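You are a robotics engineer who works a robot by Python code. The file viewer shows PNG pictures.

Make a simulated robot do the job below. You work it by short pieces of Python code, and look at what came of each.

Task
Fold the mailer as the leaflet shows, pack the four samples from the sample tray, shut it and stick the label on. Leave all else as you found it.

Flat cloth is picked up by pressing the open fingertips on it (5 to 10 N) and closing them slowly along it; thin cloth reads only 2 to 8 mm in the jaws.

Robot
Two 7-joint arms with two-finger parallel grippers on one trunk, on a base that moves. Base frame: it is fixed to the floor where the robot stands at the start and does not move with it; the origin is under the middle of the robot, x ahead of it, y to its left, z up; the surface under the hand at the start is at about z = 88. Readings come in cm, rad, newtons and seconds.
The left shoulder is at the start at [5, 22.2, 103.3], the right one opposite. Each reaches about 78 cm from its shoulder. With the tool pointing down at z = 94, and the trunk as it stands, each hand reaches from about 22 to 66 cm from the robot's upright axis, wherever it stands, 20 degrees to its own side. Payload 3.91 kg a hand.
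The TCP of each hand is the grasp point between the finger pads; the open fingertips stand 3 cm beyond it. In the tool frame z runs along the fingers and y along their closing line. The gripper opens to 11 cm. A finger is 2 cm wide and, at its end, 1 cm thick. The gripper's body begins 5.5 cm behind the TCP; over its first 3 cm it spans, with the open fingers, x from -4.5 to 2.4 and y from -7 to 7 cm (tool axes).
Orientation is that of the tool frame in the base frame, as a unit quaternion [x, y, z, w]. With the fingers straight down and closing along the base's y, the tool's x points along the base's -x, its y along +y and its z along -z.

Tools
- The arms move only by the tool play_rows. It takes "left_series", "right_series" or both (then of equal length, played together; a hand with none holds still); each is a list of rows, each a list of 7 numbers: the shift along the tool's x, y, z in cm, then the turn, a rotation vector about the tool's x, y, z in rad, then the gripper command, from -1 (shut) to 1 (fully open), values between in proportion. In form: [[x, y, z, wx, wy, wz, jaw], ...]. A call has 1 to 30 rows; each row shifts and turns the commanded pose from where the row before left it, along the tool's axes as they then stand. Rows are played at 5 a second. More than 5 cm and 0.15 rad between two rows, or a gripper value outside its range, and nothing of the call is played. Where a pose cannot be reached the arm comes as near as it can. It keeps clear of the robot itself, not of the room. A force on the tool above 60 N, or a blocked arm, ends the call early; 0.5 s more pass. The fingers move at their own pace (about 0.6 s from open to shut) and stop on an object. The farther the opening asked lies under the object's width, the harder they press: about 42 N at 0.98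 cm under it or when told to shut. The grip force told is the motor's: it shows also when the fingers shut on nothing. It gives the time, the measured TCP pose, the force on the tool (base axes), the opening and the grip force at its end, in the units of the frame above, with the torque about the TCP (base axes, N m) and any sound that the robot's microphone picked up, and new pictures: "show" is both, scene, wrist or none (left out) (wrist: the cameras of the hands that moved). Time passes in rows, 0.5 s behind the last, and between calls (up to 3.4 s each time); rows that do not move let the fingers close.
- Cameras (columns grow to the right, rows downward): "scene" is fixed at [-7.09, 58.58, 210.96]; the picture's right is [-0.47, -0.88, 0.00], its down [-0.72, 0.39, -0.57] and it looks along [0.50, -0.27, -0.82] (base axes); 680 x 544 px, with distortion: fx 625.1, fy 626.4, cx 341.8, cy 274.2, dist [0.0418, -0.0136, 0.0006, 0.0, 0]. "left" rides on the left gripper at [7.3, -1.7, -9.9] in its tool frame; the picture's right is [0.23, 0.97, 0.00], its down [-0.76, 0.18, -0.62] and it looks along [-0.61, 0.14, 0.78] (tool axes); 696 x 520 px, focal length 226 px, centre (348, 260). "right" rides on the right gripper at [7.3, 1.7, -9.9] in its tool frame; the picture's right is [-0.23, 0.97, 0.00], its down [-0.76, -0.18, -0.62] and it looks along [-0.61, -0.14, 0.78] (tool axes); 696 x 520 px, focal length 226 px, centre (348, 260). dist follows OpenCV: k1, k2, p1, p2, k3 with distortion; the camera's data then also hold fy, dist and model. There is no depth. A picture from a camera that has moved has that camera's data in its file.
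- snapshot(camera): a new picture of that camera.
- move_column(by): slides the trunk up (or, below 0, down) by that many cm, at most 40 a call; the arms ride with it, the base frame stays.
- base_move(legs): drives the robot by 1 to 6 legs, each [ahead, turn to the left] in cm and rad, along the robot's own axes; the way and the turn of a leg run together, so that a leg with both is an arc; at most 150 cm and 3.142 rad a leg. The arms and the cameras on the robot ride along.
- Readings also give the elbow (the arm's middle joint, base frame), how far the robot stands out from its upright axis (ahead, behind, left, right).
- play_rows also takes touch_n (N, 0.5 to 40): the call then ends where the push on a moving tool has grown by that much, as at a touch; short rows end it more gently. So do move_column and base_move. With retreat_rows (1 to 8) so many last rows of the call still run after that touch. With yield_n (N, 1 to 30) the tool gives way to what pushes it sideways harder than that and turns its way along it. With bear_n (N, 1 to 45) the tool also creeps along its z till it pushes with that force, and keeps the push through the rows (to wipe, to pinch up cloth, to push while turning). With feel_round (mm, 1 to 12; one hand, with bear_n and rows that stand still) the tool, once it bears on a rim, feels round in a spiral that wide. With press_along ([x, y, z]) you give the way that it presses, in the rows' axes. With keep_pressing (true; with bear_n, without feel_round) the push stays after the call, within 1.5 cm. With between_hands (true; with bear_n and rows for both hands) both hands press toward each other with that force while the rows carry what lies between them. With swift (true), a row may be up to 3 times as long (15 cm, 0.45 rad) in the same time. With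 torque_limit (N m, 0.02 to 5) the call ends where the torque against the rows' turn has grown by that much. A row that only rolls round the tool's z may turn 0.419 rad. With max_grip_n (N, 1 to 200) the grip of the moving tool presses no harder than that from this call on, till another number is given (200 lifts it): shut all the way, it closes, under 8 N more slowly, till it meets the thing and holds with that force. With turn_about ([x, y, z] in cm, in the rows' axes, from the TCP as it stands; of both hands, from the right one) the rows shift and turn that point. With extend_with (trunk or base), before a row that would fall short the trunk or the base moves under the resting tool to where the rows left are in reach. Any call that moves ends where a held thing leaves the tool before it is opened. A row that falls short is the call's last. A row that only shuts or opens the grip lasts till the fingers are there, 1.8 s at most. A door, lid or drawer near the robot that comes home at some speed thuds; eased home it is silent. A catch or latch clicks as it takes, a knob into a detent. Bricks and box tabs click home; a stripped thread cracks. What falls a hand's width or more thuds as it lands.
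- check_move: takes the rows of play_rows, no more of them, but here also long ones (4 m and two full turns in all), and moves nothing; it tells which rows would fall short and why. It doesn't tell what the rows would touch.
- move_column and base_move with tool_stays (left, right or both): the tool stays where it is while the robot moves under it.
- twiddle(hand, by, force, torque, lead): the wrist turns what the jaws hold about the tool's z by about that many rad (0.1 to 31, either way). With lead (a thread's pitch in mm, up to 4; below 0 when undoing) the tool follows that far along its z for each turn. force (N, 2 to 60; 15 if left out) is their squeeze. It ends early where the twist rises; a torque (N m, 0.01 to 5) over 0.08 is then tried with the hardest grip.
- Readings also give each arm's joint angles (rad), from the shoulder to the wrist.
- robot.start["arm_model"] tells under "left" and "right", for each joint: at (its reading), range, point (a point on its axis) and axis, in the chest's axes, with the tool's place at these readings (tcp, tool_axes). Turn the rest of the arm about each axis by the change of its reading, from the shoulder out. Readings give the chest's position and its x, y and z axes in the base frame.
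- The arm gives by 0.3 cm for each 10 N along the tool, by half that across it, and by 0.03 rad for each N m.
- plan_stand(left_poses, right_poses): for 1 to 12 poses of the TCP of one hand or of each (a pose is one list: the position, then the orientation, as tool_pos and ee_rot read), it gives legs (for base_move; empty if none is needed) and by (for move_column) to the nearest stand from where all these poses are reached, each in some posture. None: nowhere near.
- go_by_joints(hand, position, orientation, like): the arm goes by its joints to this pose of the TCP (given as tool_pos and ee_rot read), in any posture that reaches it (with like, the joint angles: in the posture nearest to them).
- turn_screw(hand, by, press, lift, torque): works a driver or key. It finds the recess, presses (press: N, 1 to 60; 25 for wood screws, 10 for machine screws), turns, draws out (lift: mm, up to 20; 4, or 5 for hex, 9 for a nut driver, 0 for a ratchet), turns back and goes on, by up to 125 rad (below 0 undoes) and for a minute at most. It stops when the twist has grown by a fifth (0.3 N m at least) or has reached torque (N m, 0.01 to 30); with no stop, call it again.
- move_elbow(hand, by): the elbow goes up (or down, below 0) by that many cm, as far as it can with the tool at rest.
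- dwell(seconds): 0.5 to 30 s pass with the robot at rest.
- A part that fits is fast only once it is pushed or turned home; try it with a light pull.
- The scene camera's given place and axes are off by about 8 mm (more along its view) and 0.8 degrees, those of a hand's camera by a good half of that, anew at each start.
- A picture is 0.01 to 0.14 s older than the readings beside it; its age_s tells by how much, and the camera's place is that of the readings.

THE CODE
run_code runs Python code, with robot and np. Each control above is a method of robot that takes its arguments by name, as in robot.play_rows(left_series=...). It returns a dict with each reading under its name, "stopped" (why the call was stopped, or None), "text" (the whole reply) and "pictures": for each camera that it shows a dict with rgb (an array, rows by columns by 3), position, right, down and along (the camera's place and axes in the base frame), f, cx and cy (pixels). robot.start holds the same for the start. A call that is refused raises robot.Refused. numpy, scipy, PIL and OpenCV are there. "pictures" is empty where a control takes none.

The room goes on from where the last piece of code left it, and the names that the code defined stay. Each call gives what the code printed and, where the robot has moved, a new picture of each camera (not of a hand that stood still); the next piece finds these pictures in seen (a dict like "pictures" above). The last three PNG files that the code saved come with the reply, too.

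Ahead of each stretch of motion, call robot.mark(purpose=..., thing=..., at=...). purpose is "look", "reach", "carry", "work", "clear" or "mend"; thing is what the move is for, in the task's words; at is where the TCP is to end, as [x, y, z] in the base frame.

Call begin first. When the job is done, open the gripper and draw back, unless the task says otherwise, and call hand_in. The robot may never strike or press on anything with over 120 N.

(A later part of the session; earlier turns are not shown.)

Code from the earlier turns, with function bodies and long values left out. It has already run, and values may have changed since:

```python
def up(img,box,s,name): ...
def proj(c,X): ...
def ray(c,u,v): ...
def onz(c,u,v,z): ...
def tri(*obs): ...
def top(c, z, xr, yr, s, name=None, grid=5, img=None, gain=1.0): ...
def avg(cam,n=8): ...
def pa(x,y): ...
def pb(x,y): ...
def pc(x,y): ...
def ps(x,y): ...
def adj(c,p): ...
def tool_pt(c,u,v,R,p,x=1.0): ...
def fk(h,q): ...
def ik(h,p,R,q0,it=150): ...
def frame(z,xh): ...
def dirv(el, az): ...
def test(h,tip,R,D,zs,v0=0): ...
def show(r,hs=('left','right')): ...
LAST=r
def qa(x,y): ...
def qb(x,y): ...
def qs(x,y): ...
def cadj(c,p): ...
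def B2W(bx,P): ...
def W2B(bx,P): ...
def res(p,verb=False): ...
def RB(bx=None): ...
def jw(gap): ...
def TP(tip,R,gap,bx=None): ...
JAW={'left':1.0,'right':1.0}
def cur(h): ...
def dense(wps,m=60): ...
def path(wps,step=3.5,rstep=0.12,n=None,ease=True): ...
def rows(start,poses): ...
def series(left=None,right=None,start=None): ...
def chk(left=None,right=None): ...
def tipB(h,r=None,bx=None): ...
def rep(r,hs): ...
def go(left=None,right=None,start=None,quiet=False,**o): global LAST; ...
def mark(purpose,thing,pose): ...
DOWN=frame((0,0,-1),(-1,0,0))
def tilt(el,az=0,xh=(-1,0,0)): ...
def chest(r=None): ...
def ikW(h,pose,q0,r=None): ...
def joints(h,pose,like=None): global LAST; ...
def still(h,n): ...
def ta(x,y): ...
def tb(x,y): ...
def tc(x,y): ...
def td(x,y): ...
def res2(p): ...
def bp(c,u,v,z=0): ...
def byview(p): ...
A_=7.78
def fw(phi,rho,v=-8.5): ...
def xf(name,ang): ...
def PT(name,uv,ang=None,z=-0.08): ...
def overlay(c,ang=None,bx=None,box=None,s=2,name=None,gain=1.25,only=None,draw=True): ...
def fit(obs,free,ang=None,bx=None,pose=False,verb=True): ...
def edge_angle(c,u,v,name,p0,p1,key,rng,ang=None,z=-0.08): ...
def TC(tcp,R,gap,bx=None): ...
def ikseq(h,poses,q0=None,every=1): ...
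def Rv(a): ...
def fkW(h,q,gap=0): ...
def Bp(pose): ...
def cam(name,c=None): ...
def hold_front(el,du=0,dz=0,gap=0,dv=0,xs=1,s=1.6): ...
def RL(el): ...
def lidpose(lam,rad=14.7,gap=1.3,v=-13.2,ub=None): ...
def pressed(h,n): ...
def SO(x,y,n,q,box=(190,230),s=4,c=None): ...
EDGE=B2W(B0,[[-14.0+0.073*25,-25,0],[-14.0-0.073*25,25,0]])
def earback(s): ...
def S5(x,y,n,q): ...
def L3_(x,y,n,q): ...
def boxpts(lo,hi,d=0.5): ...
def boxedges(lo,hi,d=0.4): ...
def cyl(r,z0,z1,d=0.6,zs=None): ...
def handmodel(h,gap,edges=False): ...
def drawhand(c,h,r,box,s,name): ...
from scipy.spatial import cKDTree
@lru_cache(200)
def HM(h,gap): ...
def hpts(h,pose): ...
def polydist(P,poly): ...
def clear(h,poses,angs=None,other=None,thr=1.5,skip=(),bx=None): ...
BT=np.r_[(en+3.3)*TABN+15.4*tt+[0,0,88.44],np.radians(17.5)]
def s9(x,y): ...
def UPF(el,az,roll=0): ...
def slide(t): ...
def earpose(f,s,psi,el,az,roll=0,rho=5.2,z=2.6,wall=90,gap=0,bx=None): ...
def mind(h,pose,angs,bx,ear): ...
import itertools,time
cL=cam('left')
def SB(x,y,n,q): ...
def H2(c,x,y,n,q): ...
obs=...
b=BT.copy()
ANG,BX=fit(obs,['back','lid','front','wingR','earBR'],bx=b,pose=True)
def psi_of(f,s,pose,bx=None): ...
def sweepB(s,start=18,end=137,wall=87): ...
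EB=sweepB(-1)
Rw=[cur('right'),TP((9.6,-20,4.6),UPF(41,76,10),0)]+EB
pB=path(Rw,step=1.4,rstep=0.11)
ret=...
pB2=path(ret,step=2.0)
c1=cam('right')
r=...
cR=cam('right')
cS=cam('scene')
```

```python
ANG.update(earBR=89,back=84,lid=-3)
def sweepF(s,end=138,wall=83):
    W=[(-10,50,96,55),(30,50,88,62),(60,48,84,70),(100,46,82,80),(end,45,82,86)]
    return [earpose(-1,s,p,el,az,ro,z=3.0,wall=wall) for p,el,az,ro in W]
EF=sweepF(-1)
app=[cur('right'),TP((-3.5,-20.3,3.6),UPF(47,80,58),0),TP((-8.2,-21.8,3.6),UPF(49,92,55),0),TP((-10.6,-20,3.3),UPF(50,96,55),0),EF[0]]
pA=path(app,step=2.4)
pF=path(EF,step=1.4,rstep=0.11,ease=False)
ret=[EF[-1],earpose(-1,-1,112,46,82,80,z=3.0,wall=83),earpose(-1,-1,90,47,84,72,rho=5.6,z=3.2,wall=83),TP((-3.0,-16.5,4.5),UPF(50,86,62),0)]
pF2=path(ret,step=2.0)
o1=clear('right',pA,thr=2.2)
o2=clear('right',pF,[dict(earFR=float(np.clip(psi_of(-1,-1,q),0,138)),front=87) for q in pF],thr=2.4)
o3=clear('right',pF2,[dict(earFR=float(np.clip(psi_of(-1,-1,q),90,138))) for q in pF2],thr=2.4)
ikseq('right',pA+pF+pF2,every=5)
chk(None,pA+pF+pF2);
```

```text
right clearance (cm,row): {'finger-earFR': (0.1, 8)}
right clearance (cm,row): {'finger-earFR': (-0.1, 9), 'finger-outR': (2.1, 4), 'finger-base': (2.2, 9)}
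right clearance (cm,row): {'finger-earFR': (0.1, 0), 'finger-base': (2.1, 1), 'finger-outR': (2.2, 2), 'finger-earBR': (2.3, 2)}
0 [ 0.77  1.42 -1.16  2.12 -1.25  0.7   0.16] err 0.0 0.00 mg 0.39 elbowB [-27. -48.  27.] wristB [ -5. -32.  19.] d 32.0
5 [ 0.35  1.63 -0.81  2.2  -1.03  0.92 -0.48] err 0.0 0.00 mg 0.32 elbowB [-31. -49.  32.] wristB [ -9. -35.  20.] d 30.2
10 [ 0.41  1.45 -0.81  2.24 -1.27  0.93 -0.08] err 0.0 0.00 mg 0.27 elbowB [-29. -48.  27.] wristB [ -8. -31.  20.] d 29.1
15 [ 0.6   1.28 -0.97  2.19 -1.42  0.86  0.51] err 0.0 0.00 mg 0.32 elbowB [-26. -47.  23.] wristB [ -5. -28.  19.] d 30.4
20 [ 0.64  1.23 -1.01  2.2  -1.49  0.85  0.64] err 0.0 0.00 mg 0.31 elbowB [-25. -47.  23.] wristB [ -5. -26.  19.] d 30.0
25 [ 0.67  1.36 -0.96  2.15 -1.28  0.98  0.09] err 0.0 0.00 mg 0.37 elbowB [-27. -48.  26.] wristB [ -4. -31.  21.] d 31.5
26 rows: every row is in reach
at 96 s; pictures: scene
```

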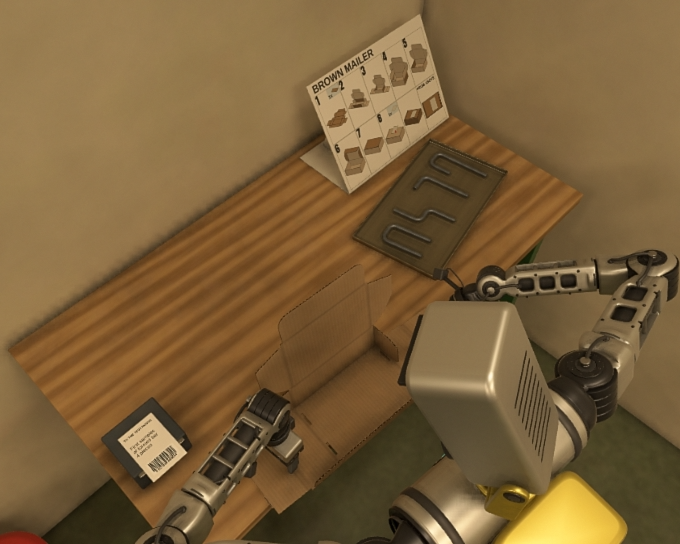

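```python
EF[0]=earpose(-1,-1,-16,50,96,55,z=3.0,wall=83)
app=[cur('right'),TP((-3.5,-20.5,3.6),UPF(47,80,58),0),TP((-8.2,-22.0,3.6),UPF(49,92,55),0),TP((-11.0,-20.2,3.3),UPF(50,96,55),0),EF[0]]
pA=path(app,step=2.4); pF=path(EF,step=1.4,rstep=0.11,ease=False)
mark('reach','front right ear of the mailer',pA[-1])
r=go(right=pA,quiet=True); assert not r['stopped']
mark('work','front right ear of the mailer',pF[-1])
r=go(right=pF,touch_n=8)
c1=cam('right')
if not r['stopped']:
    mark('clear','front right ear of the mailer',pF2[-1])
    r=go(right=pF2,start={'right':pF[-1]})
cR=cam('right');cS=cam('scene')
overlay(cR,dict(ANG,earFR=90),s=2,name='b.png',only=['ear','back','base','front']);overlay(cS,dict(ANG,earFR=90),box=(250,270,440,480),s=5,name='c.png');
```

```text
t 103.8 stopped: None
  right tipB [-3.67 -8.65  3.04] z [ 0.1  0.7 -0.7] x [ 0.99 -0.09  0.05] F_B [-0.32 -1.36 -0.2 ] gap 0.0 g 32.7 q [ 1.14  1.24 -1.61  2.23 -1.47  0.63  0.79]
  extra {'left_still pressing with': 28, "right joints allow a turn about the tool's z of": [2.269, -3.665], 'stops so far': '1, the hardest at 104 N'}
t 105.6 stopped: None
  right tipB [ -2.82 -16.53   4.38] z [ 0.04  0.64 -0.77] x [0.91 0.3  0.3 ] F_B [-0.76  0.28  0.8 ] gap 0.0 g 32.2 q [ 1.15  1.39 -1.5   2.13 -1.21  0.88  0.04]
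  extra {'left_still pressing with': 28, "right joints allow a turn about the tool's z of": [2.967, -2.967], 'stops so far': '1, the hardest at 104 N'}
at 106 s; pictures: scene, right, b.png, c.png
```

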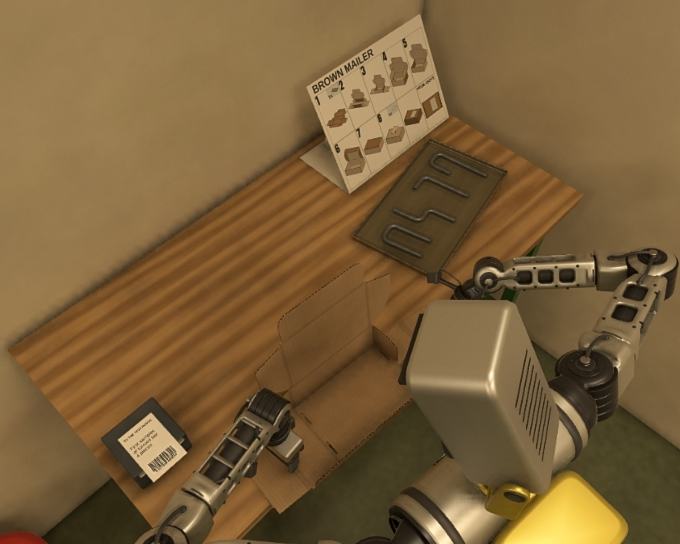

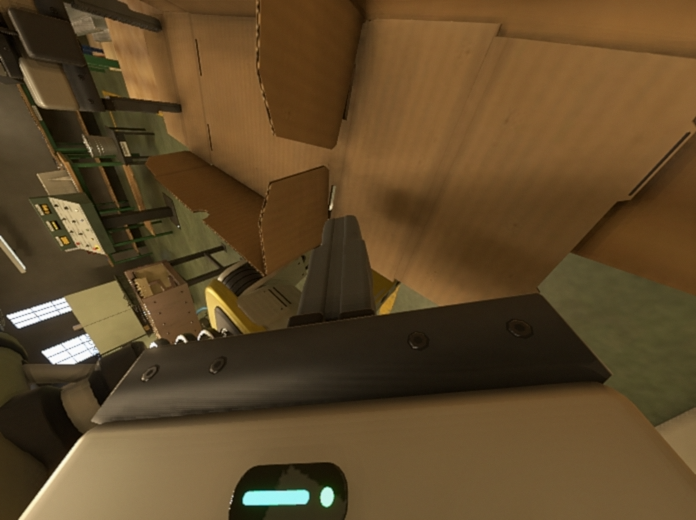

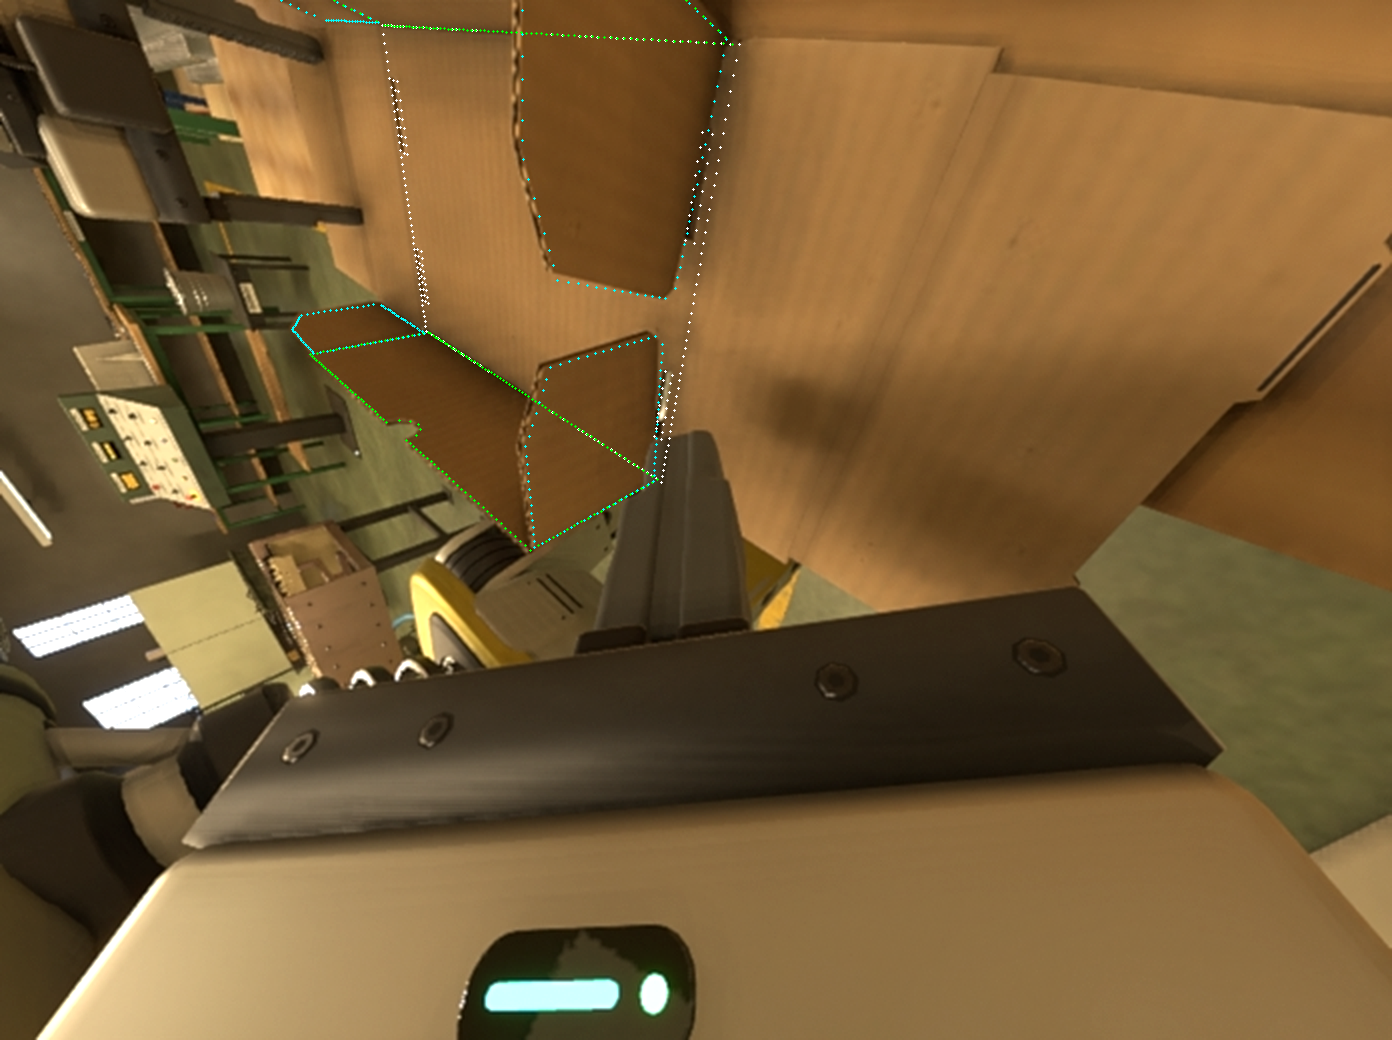

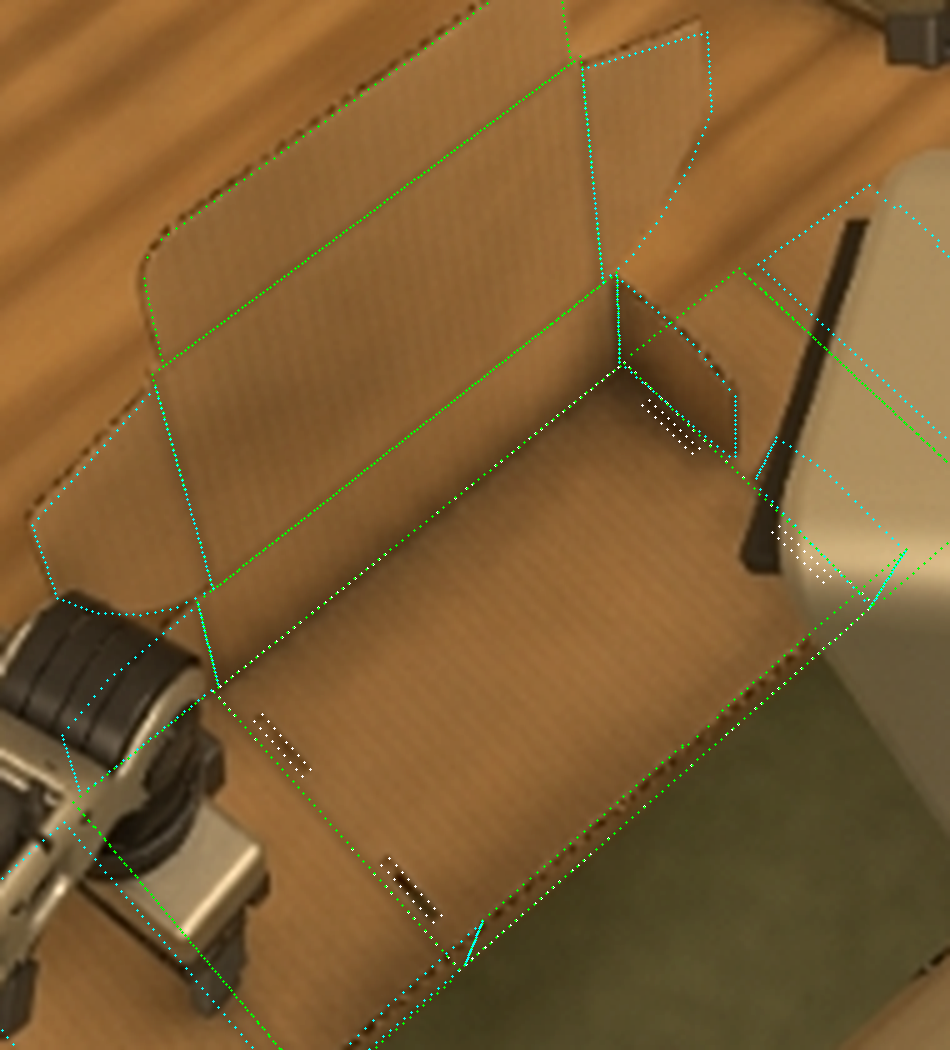

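```python
ANG.update(earBR=89,earFR=91,back=83,lid=-2.5,front=82.5,wingR=2,wingL=0)
holdR=TP((2.5,-7,0.6),DOWN,4)
Rw=[cur('right'),TP((-2,-16.5,8.5),UPF(60,88,35),0),TP((-0.5,-13.5,11),UPF(72,90,-15),2),TP((1.5,-9,10.5),UPF(84,90,-65),4),TP((2.5,-7,7),DOWN,4),holdR]
pH=path(Rw,step=2.6,rstep=0.135)
clear('right',pH,thr=2.4); ikseq('right',pH,every=6); chk(None,pH)
trH=cKDTree(np.vstack(list(hpts('right',holdR).values())))
for f,key in((1,'earBL'),(-1,'earFL')):
  for psi in(-10,25,60,100,138):
    L=[]
    for el,az,roll in itertools.product((40,50,60),(40,60,80,100,120),(-45,-90,-135)):
        pose=earpose(f,1,psi,el,az,roll,z=3.2,wall=83)
        a={key:max(psi,0)}
        if f>0: a.update(back=91 if psi<100 else 86,lid=0,wingL=2)
        else: a.update(earBL=90,front=87,back=85)
        d,w=mind('left',pose,[a],BX,key)
        H=hpts('left',pose)
        zl=min(P[:,2].min() for k,P in H.items() if k!='finger')-88.44
        dh=trH.query(np.vstack(list(H.values()))[::3])[0].min()
        c,A=chest(); dd=np.linalg.norm(A.T@(pose[0]-19*pose[1][:,2]-c)-[5,22.2,0])
        if dd>25.3: L.append((round(float(min(d,zl,dh-2)),1),el,az,roll,w,round(dd)))
    print(key,psi,sorted(L,reverse=True)[:8])
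```

```text
right clearance (cm,row): {'finger-base': (0.5, 24), 'finger-table': (0.8, 24), 'knuckle-earBR': (0.9, 24), 'finger-earBR': (1.2, 24), 'body-earBR': (1.6, 24), 'body-lid': (1.8, 24), 'finger-outR': (1.8, 24), 'body-wingR': (2.2, 24), 'body-back': (2.3, 24)}
0 [ 0.88  1.37 -1.17  2.14 -1.27  0.96  0.04] err 0.0 0.00 mg 0.37 elbowB [-26. -48.  27.] wristB [ -4. -30.  22.] d 31.6
6 [ 1.25  1.23 -1.29  2.17 -1.37  1.27 -0.37] err 0.0 0.00 mg 0.34 elbowB [-21. -47.  28.] wristB [ -1. -26.  29.] d 30.8
12 [ 1.54  1.   -1.52  2.14 -1.43  1.37 -0.91] err 0.0 0.00 mg 0.37 elbowB [-14. -44.  31.] wristB [  0. -19.  32.] d 31.6
18 [ 1.69  0.7  -1.69  2.03 -1.48  1.42 -1.5 ] err 0.0 0.00 mg 0.49 elbowB [ -8. -37.  34.] wristB [  2. -10.  32.] d 34.4
24 [ 1.48  0.56 -1.77  1.91 -1.73  1.36 -1.8 ] err 0.0 0.00 mg 0.61 elbowB [ -6. -34.  29.] wristB [ 2. -7. 23.] d 37.2
25 rows: every row is in reach
earBL -10 [(3.7, 40, 120, -45, 'finger-back', 51), (3.7, 40, 100, -45, 'camera-wingL', 47), (3.6, 40, 120, -135, 'body-wingL', 51), (3.5, 40, 120, -90, 'body-wingL', 51), (2.7, 40, 80, -45, 'camera-wingL', 41), (2.5, 40, 100, -135, 'body-wingL', 47), (2.4, 50, 120, -45, 'camera-wingL', 49), (2.4, 40, 100, -90, 'body-wingL', 46)]
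earBL 25 [(3.5, 40, 80, -135, 'body-wingL', 38), (3.5, 40, 60, -135, 'body-wingL', 33), (3.4, 40, 100, -135, 'body-wingL', 43), (3.4, 40, 80, -45, 'body-wingL', 38), (3.4, 40, 60, -45, 'body-wingL', 33), (3.4, 40, 40, -45, 'body-wingL', 28), (3.3, 40, 100, -45, 'body-wingL', 43), (3.0, 40, 120, -45, 'body-wingL', 48)]
earBL 60 [(3.5, 40, 60, -135, 'camera-earFL', 30), (2.9, 40, 80, -135, 'body-wingL', 35), (2.9, 40, 40, -90, 'body-earFL', 26), (2.6, 40, 60, -45, 'body-wingL', 30), (2.6, 40, 60, -90, 'body-wingL', 30), (2.5, 50, 60, -135, 'body-wingL', 30), (2.4, 50, 40, -135, 'camera-earFL', 26), (1.9, 50, 40, -45, 'body-wingL', 26)]
earBL 100 [(3.6, 60, 40, -135, 'camera-earFL', 27), (3.6, 40, 60, -90, 'body-earFL', 28), (3.5, 50, 60, -90, 'body-wingL', 28), (2.9, 60, 60, -135, 'body-wingL', 29), (2.9, 40, 80, -135, 'body-wingL', 33), (2.7, 50, 60, -135, 'camera-earFL', 28), (2.6, 60, 60, -90, 'body-wingL', 29), (2.4, 60, 40, -90, 'body-earFL', 27)]
earBL 138 [(3.2, 60, 40, -135, 'camera-front', 29), (2.8, 40, 60, -90, 'body-wingL', 29), (2.3, 50, 60, -90, 'body-wingL', 30), (2.2, 60, 40, -90, 'body-lid', 29), (2.1, 60, 40, -45, 'body-wingL', 29), (1.9, 60, 60, -135, 'body-wingL', 31), (1.9, 50, 60, -135, 'camera-earFL', 30), (1.9, 50, 40, -90, 'body-earFL', 27)]
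earFL -10 [(3.6, 50, 100, -45, 'knuckle-earFL', 25), (3.6, 50, 100, -90, 'knuckle-earFL', 26), (3.6, 40, 100, -90, 'knuckle-earFL', 28), (3.5, 60, 120, -45, 'knuckle-earFL', 27), (3.5, 60, 120, -135, 'knuckle-earFL', 27), (3.5, 50, 100, -135, 'knuckle-earFL', 25), (3.5, 40, 100, -45, 'knuckle-earFL', 28), (3.5, 40, 100, -135, 'knuckle-earFL', 28)]
earFL 25 [(4.2, 60, 100, -90, 'knuckle-earFL', 27), (4.2, 50, 100, -45, 'knuckle-earFL', 28), (4.2, 50, 100, -90, 'knuckle-earFL', 29), (4.2, 50, 100, -135, 'knuckle-earFL', 28), (4.1, 60, 100, -45, 'knuckle-earFL', 27), (4.1, 60, 100, -135, 'knuckle-earFL', 27), (3.8, 60, 120, -45, 'knuckle-earFL', 30), (3.8, 60, 120, -90, 'knuckle-earFL', 30)]
earFL 60 [(4.4, 50, 120, -90, 'finger-front', 35), (4.4, 50, 120, -135, 'finger-front', 35), (4.3, 60, 120, -90, 'finger-front', 33), (4.2, 60, 120, -135, 'finger-front', 33), (4.2, 50, 120, -45, 'finger-front', 35), (4.2, 50, 100, -45, 'finger-front', 31), (4.2, 50, 100, -90, 'finger-front', 31), (4.2, 50, 100, -135, 'finger-front', 31)]
earFL 100 [(2.6, 60, 100, -90, 'finger-earBL', 31), (2.6, 50, 80, -135, 'finger-earBL', 27), (2.6, 40, 80, -90, 'finger-earBL', 28), (2.6, 40, 80, -135, 'finger-earBL', 28), (2.5, 60, 80, -90, 'finger-earBL', 27), (2.5, 60, 80, -135, 'finger-earBL', 27), (2.5, 50, 100, -90, 'finger-earBL', 32), (2.5, 50, 80, -90, 'finger-earBL', 27)]
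earFL 138 [(3.1, 60, 100, -90, 'finger-earBL', 31), (3.0, 50, 100, -90, 'finger-earBL', 31), (3.0, 40, 100, -90, 'finger-earBL', 33), (2.8, 60, 80, -90, 'finger-front', 27), (2.7, 60, 100, -45, 'finger-front', 30), (2.7, 50, 80, -90, 'finger-front', 27), (2.6, 60, 100, -135, 'finger-front', 30), (2.6, 50, 100, -45, 'finger-front', 31)]
at 106 s; pictures: scene
```

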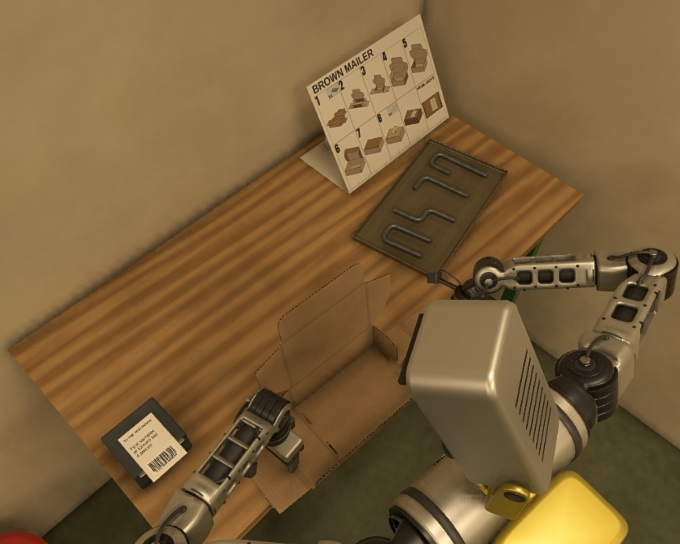

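```python
holdR=TP((1.8,-6.3,0.7),DOWN,4)
Rw=[cur('right'),TP((-2,-16.5,8.5),UPF(60,88,35),0),TP((-0.5,-13.5,11),UPF(72,90,-15),2),TP((1.2,-8.5,10.5),UPF(84,90,-65),4),TP((1.8,-6.3,7),DOWN,4),holdR]
pH=path(Rw,step=2.6,rstep=0.135)
clear('right',pH,thr=2.0)
mark('reach','base panel of the mailer (hold it down)',holdR)
r=go(right=pH); assert not r['stopped']
mark('work','base panel of the mailer (hold it down)',TP((1.8,-6.3,0),DOWN,4))
r=go(right=still('right',5),bear_n=28,keep_pressing=True)
rep(r,['left'])
def sweepBL(end=138):
    W=[(-12,40,100,-125),(25,40,80,-125),(60,41,65,-118),(100,44,60,-100),(end,42,60,-92)]
    return [earpose(1,1,p,el,az,ro,z=3.2,wall=84) for p,el,az,ro in W]
EB=sweepBL()
RLc=Bp(cur('left'))[1]
s0=pressed('left',28)
Lw=[s0,(cur('left')[0]+[0,0,1.2],cur('left')[1],JAW['left']),TP((2.5,23.5,4.0),UPF(80,-90,170),4),TP((6,25,5.5),UPF(60,-95,145),0),TP((10.2,22.5,4.5),UPF(43,-100,127),0),EB[0]]
pA=path(Lw,step=2.4,rstep=0.135)
pB=path(EB,step=1.4,rstep=0.11,ease=False)
ret=[EB[-1],earpose(1,1,112,44,60,-96,z=3.2,wall=84),earpose(1,1,90,44,62,-96,rho=5.8,z=3.2,wall=84),TP((0.3,16.5,3.4),UPF(46,-74,92),0)]
pB2=path(ret,step=2.0)
clear('left',pA[2:],thr=2.2)
for bk in(83,91): clear('left',pB,[dict(earBL=float(np.clip(psi_of(1,1,q),0,138)),back=bk,lid=-1) for q in pB],thr=2.6)
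clear('left',pB2,[dict(earBL=float(np.clip(psi_of(1,1,q),90,138))) for q in pB2],thr=2.6)
ikseq('left',pA+pB+pB2,every=5); print(len(pA),len(pB),len(pB2))
```

```text
right clearance (cm,row): {'finger-base': (0.7, 24), 'finger-table': (0.9, 24), 'knuckle-earBR': (1.7, 24), 'body-earBR': (1.7, 24), 'finger-earBR': (1.9, 24)}
t 111.1 stopped: None
  right tipB [ 1.78 -6.22  0.55] z [ 0.  0. -1.] x [-1.  0. -0.] F_B [-0.44  0.31 -0.8 ] gap 3.99 g 0.1 q [ 1.41  0.56 -1.67  1.94 -1.77  1.45 -1.77]
  extra {'left_still pressing with': 28, "right joints allow a turn about the tool's z of": [5.061, -1.222], 'stops so far': '1, the hardest at 104 N'}
t 112.3 stopped: None
  right tipB [ 1.81 -6.38 -0.17] z [ 0.01 -0.   -1.  ] x [-1.    0.   -0.01] F_B [-5.91 -5.9  28.2 ] gap 3.99 g 0.1 q [ 1.39  0.56 -1.68  1.92 -1.79  1.44 -1.78]
  extra {'left_mean force': [-1.33, 6.76, 26.62], 'left_still pressing with': 28, 'right_mean force': [-2.07, -2.91, 13.92], 'right_still pressing with': 28, "right joints allow a turn about the tool's z of": [5.061, -1.222], 'stops so far': '1, the hardest at 104 N'}
t 112.3 stopped: None
  left tipB [ 1.92 20.12 -0.05] z [-0.    0.01 -1.  ] x [-0.17  0.98  0.01] F_B [ 2.52  8.96 29.9 ] gap 7.49 g 0.0 q [ 1.43  0.85 -1.73  2.04  1.37 -1.39 -0.16]
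  extra {'left_mean force': [-1.33, 6.76, 26.62], 'left_still pressing with': 28, 'right_mean force': [-2.07, -2.91, 13.92], 'right_still pressing with': 28, "right joints allow a turn about the tool's z of": [5.061, -1.222], 'stops so far': '1, the hardest at 104 N'}
left clearance (cm,row): {'body-disp': (0.1, 8), 'finger-earBL': (0.8, 11), 'body-wingL': (1.5, 11)}
left clearance (cm,row): {'finger-earBL': (-0.1, 8), 'finger-outL': (2.1, 3), 'body-wingL': (2.2, 0), 'finger-base': (2.3, 10), 'body-disp': (2.4, 0), 'finger-table': (2.4, 4), 'finger-stripL': (2.5, 2)}
left clearance (cm,row): {'finger-earBL': (-0.1, 12), 'body-wingL': (1.6, 0), 'finger-outL': (2.1, 3), 'finger-base': (2.3, 10), 'body-disp': (2.4, 0), 'finger-table': (2.4, 4), 'finger-stripL': (2.5, 2), 'finger-back': (2.6, 12)}
left clearance (cm,row): {'finger-earBL': (0.2, 2), 'finger-base': (2.4, 1), 'finger-outL': (2.4, 2)}
0 [ 1.33  0.86 -1.62  2.03  1.32 -1.44 -0.17] err 0.0 0.00 mg 0.48 elbowB [-10.  46.  26.] wristB [ 2. 20. 21.] d 34.3
5 [ 1.17  1.17 -1.28  1.93  1.69 -1.34 -0.47] err 0.0 0.00 mg 0.58 elbowB [-17.  52.  26.] wristB [ 5. 33. 26.] d 36.6
10 [ 0.85  0.88 -0.86  1.41  1.95 -1.44 -0.47] err 0.0 0.00 mg 0.57 elbowB [-14.  47.  19.] wristB [13. 38. 19.] d 47.2
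15 [ 0.59  0.88 -0.67  1.69  1.77 -1.22 -0.14] err 0.0 0.00 mg 0.79 elbowB [-17.  47.  15.] wristB [ 8. 34. 17.] d 41.8
20 [ 0.31  1.06 -0.62  2.16  1.32 -0.83  0.71] err 0.0 0.00 mg 0.35 elbowB [-23.  50.  17.] wristB [-3. 30. 18.] d 31.1
25 [ 0.39  0.88 -0.74  2.25  0.95 -0.96  1.46] err 0.0 0.00 mg 0.26 elbowB [-21.  47.  13.] wristB [-5. 24. 18.] d 28.8
30 [ 0.39  1.1  -0.73  2.25  1.27 -0.86  1.2 ] err 0.0 0.00 mg 0.27 elbowB [-23.  51.  18.] wristB [-5. 29. 19.] d 28.9
32 [ 0.39  1.19 -0.71  2.22  1.49 -0.87  0.99] err 0.0 0.00 mg 0.30 elbowB [-24.  52.  20.] wristB [-4. 31. 19.] d 29.7
14 13 6
at 112 s; pictures: scene, right
```

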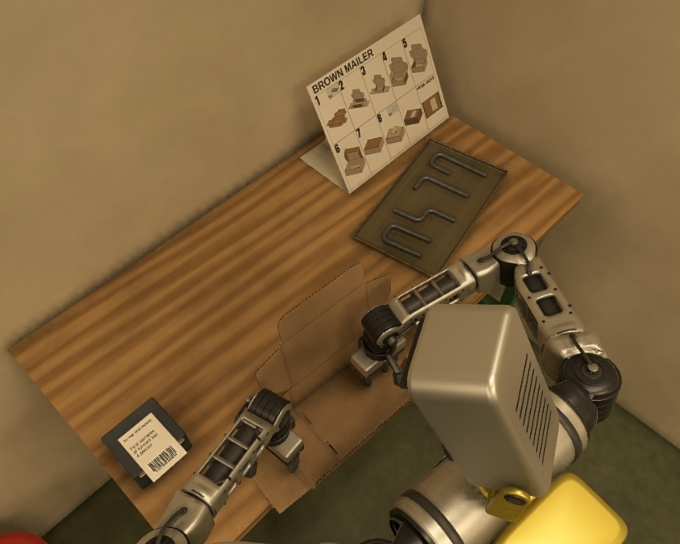

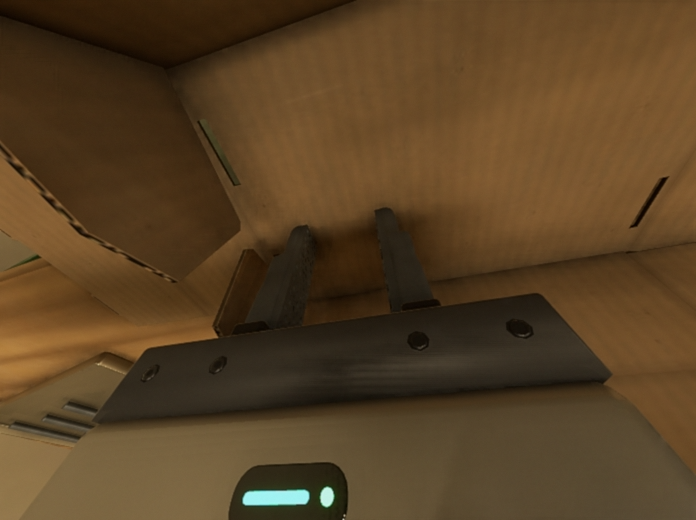

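```python
print('label corner',W2B(BX,B2W(BT,(12.4,33.9,7.2))),'block',W2B(BX,B2W(BT,(16,31.8,7.1))))
import io,contextlib
def cl(*a,**k):
    with contextlib.redirect_stdout(io.StringIO()): return clear(*a,**k)
L=[]
for el,az,ro in itertools.product((36,42,48),(78,88,98),(-140,-125,-105,-90)):
    R=UPF(el,-az,-ro); e0=earpose(1,1,-11,el,az,ro,z=3.2,wall=84); t=Bp(e0)[0]
    ps_=[TP((7.5,20.9,3.6),R,0),TP((10.2,20.6,3.4),R,0),e0]
    o=cl('left',ps_,thr=4)
    o={k:v for k,v in o.items() if k[0]!='finger' or k[1] in('wingL','disp')}
    k=min(o,key=lambda k:o[k][0]) if o else None
    L.append((o[k][0] if k else 4,el,az,ro,k))
print(sorted(L,key=lambda x:-x[0])[:10])
```

```text
label corner [11.13 33.92  7.2 ] block [14.88 32.09  7.1 ]
[(1.3, 36, 78, -90, ('body', 'disp')), (1.2, 48, 88, -140, ('body', 'disp')), (1.0, 48, 78, -140, ('body', 'disp')), (0.9, 42, 78, -90, ('body', 'wingL')), (0.7, 48, 78, -125, ('body', 'wingL')), (0.6, 48, 88, -125, ('body', 'disp')), (0.6, 48, 98, -140, ('body', 'disp')), (0.5, 48, 98, -125, ('body', 'wingL')), (0.4, 42, 78, -125, ('body', 'disp')), (0.2, 36, 88, -90, ('body', 'disp'))]
at 112 s; pictures: none, as the robot has not moved
```

```python
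L=[]
for el,az,ro,rho in itertools.product((34,40,46),(82,92,102),(-150,-135,-120,-100),(5.2,5.9)):
    R=UPF(el,-az,-ro); e0=earpose(1,1,-11,el,az,ro,z=4.0,wall=84,rho=rho); t=Bp(e0)[0]
    ps_=[TP((7.5,t[1]+1.5,9.0),R,0),TP((t[0]+0.5,t[1]+1.0,8.6),R,0),TP((t[0]+0.3,t[1]+0.4,6),R,0),e0]
    o=cl('left',ps_,thr=4)
    o={k:v for k,v in o.items() if k[0]!='finger' or k[1] in('wingL','disp')}
    k=min(o,key=lambda k:o[k][0]) if o else None
    L.append((o[k][0] if k else 4,el,az,ro,rho,k))
print(sorted(L,key=lambda x:-x[0])[:10])
```

```text
[(2.6, 40, 82, -135, 5.9, ('body', 'disp')), (2.4, 46, 102, -150, 5.9, ('finger', 'wingL')), (2.3, 34, 82, -135, 5.2, ('finger', 'wingL')), (2.3, 40, 82, -150, 5.9, ('body', 'disp')), (2.3, 46, 92, -150, 5.9, ('body', 'wingL')), (2.2, 34, 102, -135, 5.2, ('finger', 'wingL')), (2.2, 40, 82, -135, 5.2, ('finger', 'wingL')), (2.2, 40, 92, -150, 5.9, ('body', 'disp')), (2.2, 40, 102, -135, 5.2, ('finger', 'wingL')), (2.2, 46, 102, -135, 5.9, ('body', 'wingL'))]
at 112 s; pictures: none, as the robot has not moved
```

```python
W=[(-12,40,84,-135,4.0,5.7),(25,40,76,-128,3.3,5.4),(60,41,65,-118,3.2,5.2),(100,44,60,-100,3.2,5.2),(138,42,60,-92,3.2,5.2)]
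EB=[earpose(1,1,p,el,az,ro,z=z,wall=84,rho=rho) for p,el,az,ro,z,rho in W]
t=Bp(EB[0])[0]; R=UPF(40,-84,135)
s0=pressed('left',28)
Lw=[s0,(cur('left')[0]+[0,0.3,1.5],cur('left')[1],JAW['left']),TP((2.0,21.5,5.5),UPF(76,-88,168),4),TP((4,20,9),UPF(54,-85,148),0),TP((7.5,t[1]+1.5,9.4),R,0),TP((t[0]+0.5,t[1]+1.0,8.6),R,0),TP((t[0]+0.3,t[1]+0.4,6),R,0),EB[0]]
pA=path(Lw,step=2.4,rstep=0.135)
pB=path(EB,step=1.4,rstep=0.11,ease=False)
ret[0]=EB[-1]; pB2=path(ret,step=2.0)
o=clear('left',pA[2:],thr=2.5)
for bk in(83,91): clear('left',pB,[dict(earBL=float(np.clip(psi_of(1,1,q),0,138)),back=bk,lid=-1) for q in pB],thr=2.2)
rc=chk(pA+pB) if len(pA+pB)<=30 else chk(pA)
bad=[k for k,v in o.items() if v[0]<1.5 and k[0]!='finger']
if 'every row' in rc['text'] and not bad:
    mark('reach','back left ear of the mailer',pA[-1])
    r=go(left=pA,start={'left':s0})
    cL=cam('left');cS=cam('scene');cR=cam('right')
    overlay(cL,s=2,name='a.png'); overlay(cS,box=(170,250,440,530),s=4,name='b.png')
```

```text
left clearance (cm,row): {'finger-earBL': (0.6, 13), 'finger-wingL': (1.6, 9)}
left clearance (cm,row): {'finger-earBL': (-0.1, 5), 'finger-outL': (2.1, 3)}
left clearance (cm,row): {'finger-earBL': (-0.1, 11), 'body-wingL': (2.0, 0), 'finger-outL': (2.1, 3)}
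28 rows: every row is in reach
t 116.6 stopped: None
  left tipB [10.81 16.8   3.88] z [ 0.08 -0.76 -0.65] x [-0.75  0.38 -0.54] F_B [-0.34 -0.13  1.3 ] gap 0.01 g 32.3 q [ 1.21  1.04 -1.5   1.68  2.17 -0.84 -0.4 ]
  extra {'right_still pressing with': 28, "left joints allow a turn about the tool's z of": [2.618, -3.84], 'stops so far': '1, the hardest at 104 N'}
at 117 s; pictures: scene, left, a.png, b.png
```

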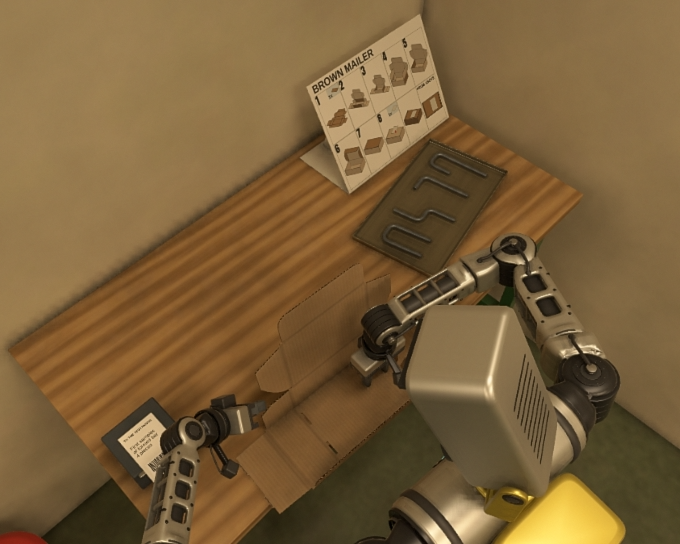

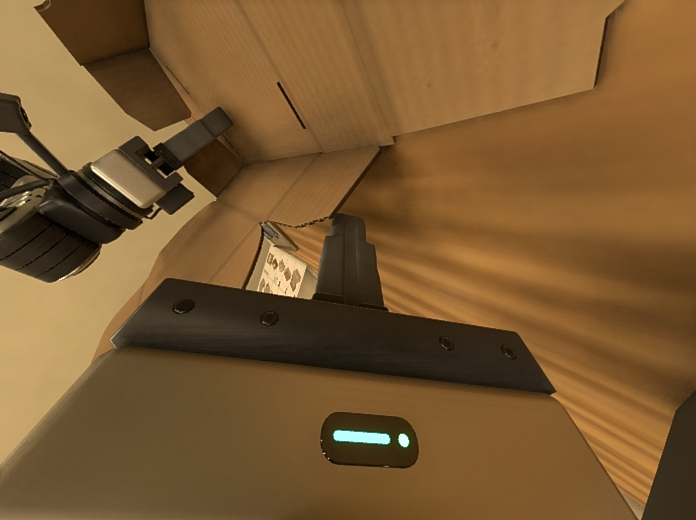

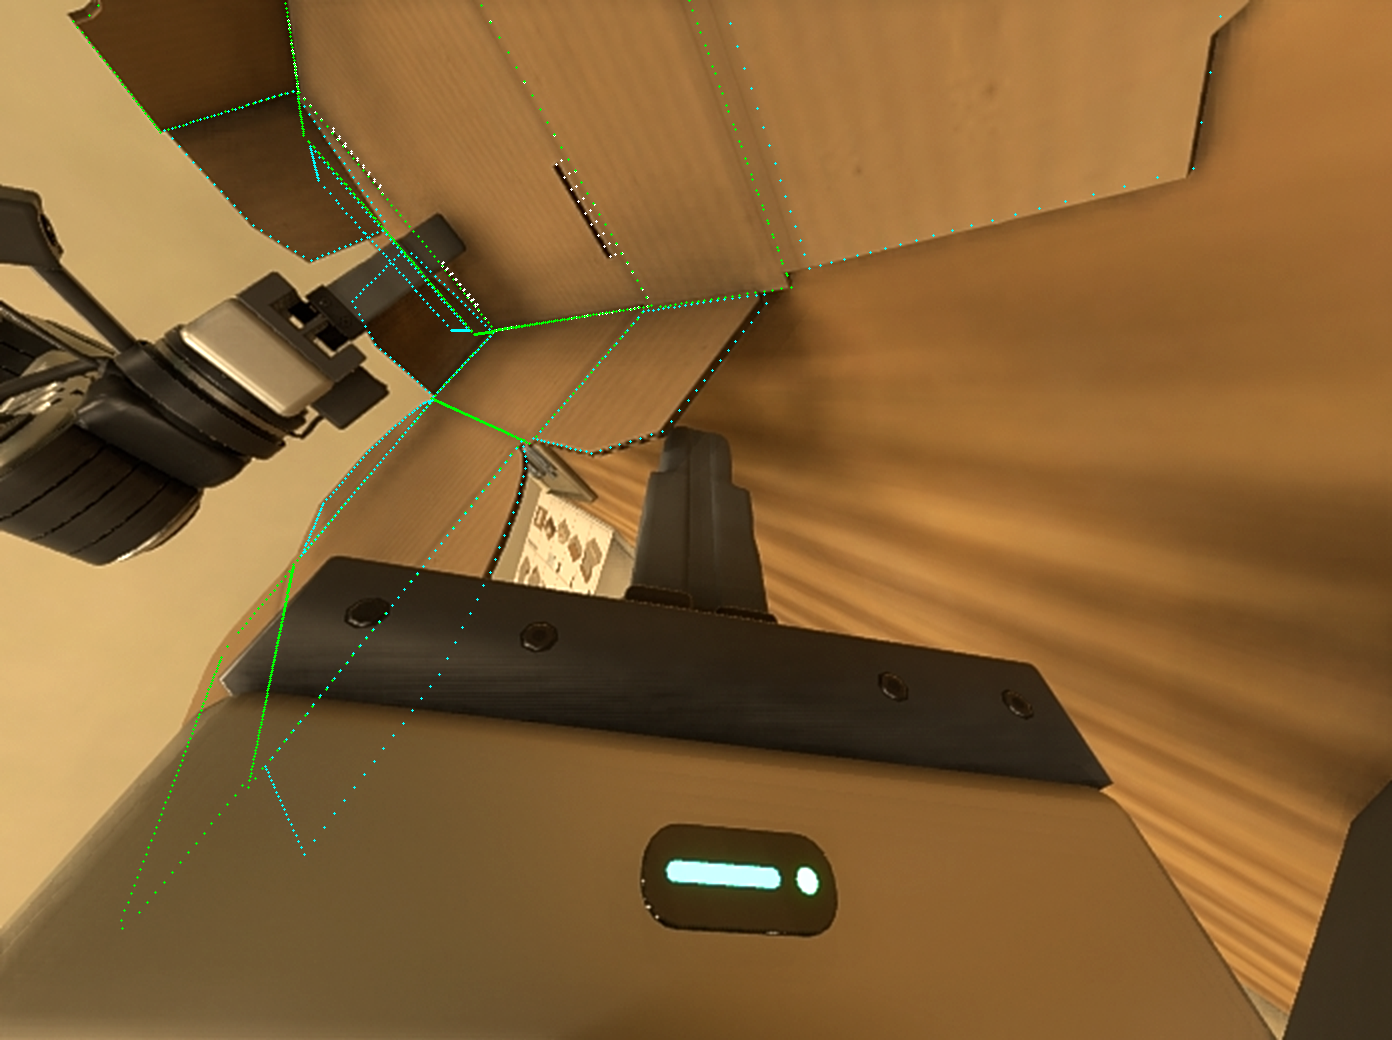

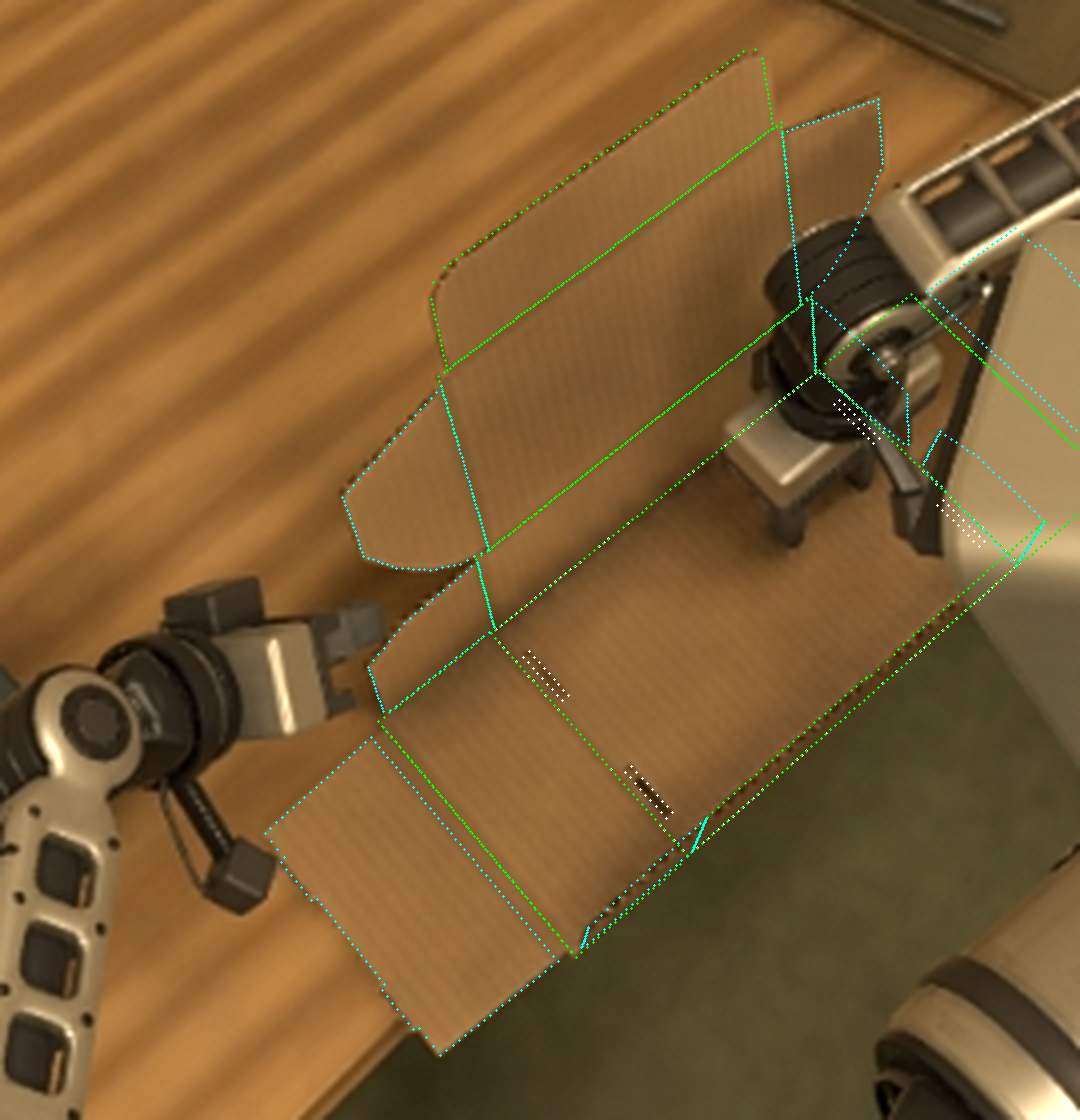

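```python
pB=path([cur('left')]+EB[1:],step=1.4,rstep=0.11,ease=False)
mark('work','back left ear of the mailer',pB[-1])
r=go(left=pB,touch_n=8)
if not r['stopped']:
    mark('clear','back left ear of the mailer',pB2[-1])
    r=go(left=pB2,start={'left':pB[-1]})
ANG['earBL']=90
cL=cam('left');cS=cam('scene');cR=cam('right')
overlay(cS,box=(230,330,380,480),s=6,name='b.png');overlay(cL,s=2,name='a.png')
W=[(-17,50,104,-90),(25,50,100,-90),(60,50,100,-90),(100,50,98,-90),(138,50,97,-90)]
EF=[earpose(-1,1,p,el,az,ro,z=3.0,wall=83) for p,el,az,ro in W]
app=[cur('left'),TP((-3.5,20.5,3.6),UPF(48,-90,90),0),TP((-8.2,22.0,3.6),UPF(49,-102,90),0),TP((-11.0,20.2,3.3),UPF(50,-105,90),0),EF[0]]
pA=path(app,step=2.4); pF=path(EF,step=1.4,rstep=0.11,ease=False)
ret=[EF[-1],earpose(-1,1,112,50,97,-90,z=3.0,wall=83),earpose(-1,1,90,50,96,-90,rho=5.6,z=3.2,wall=83),TP((-3.5,17.5,4.0),UPF(52,-94,90),0)]
pF2=path(ret,step=2.0)
o1=clear('left',pA,thr=2.2)
o2=clear('left',pF,[dict(earFL=float(np.clip(psi_of(-1,1,q),0,138)),front=87) for q in pF],thr=2.4)
o3=clear('left',pF2,[dict(earFL=float(np.clip(psi_of(-1,1,q),90,138))) for q in pF2],thr=2.4)
ikseq('left',pA+pF+pF2,every=5)
chk(pA+pF+pF2);
```

```text
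t 123.2 stopped: None
  left tipB [3.76 8.65 3.47] z [ 0.37 -0.65 -0.67] x [-0.88 -0.48 -0.02] F_B [ 0.51  1.73 -0.4 ] gap 0.01 g 32.9 q [ 1.11  1.03 -1.57  2.24  0.85 -0.6   1.93]
  extra {'right_still pressing with': 28, "left joints allow a turn about the tool's z of": [6.283, -2.094], 'stops so far': '1, the hardest at 104 N'}
t 124.7 stopped: None
  left tipB [ 0.19 16.73  3.65] z [ 0.2  -0.67 -0.71] x [-0.97 -0.25 -0.03] F_B [0.52 0.9  0.1 ] gap 0.01 g 32.6 q [ 1.25  1.32 -1.69  2.23  1.63 -0.57  0.99]
  extra {'right_still pressing with': 28, "left joints allow a turn about the tool's z of": [3.84, -1.92], 'stops so far': '1, the hardest at 104 N'}
left clearance (cm,row): {'finger-earFL': (0.7, 8)}
left clearance (cm,row): {'finger-earFL': (-0.1, 10), 'finger-outL': (2.3, 1), 'finger-base': (2.3, 8)}
left clearance (cm,row): {'finger-earFL': (0.2, 0), 'finger-base': (2.3, 0), 'finger-outL': (2.3, 1)}
0 [ 0.73  1.32 -1.1   2.21  1.65 -0.74  0.87] err 0.0 0.00 mg 0.31 elbowB [-23.  53.  25.] wristB [-4. 32. 19.] d 29.9
5 [ 0.09  1.41 -0.47  2.3   1.86 -1.07  0.36] err 0.0 0.00 mg 0.22 elbowB [-27.  55.  26.] wristB [-7. 35. 20.] d 27.7
10 [ 0.41  1.25 -0.76  2.29  1.7  -1.09  0.59] err 0.0 0.00 mg 0.22 elbowB [-24.  53.  22.] wristB [-6. 31. 20.] d 27.8
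15 [ 0.67  1.07 -0.95  2.14  1.65 -1.12  0.7 ] err 0.0 0.00 mg 0.37 elbowB [-19.  50.  20.] wristB [-1. 28. 20.] d 31.6
20 [ 0.76  0.95 -1.07  2.17  1.52 -1.08  0.89] err 0.0 0.00 mg 0.35 elbowB [-16.  48.  18.] wristB [-2. 23. 20.] d 31.0
25 [ 0.65  1.2  -0.91  2.19  1.69 -1.08  0.72] err 0.0 0.00 mg 0.32 elbowB [-21.  52.  22.] wristB [-2. 30. 21.] d 30.4
26 [ 0.63  1.22 -0.89  2.2   1.7  -1.08  0.71] err 0.0 0.00 mg 0.31 elbowB [-22.  53.  22.] wristB [-3. 31. 21.] d 30.1
27 rows: every row is in reach
at 125 s; pictures: scene, left, b.png, a.png
```

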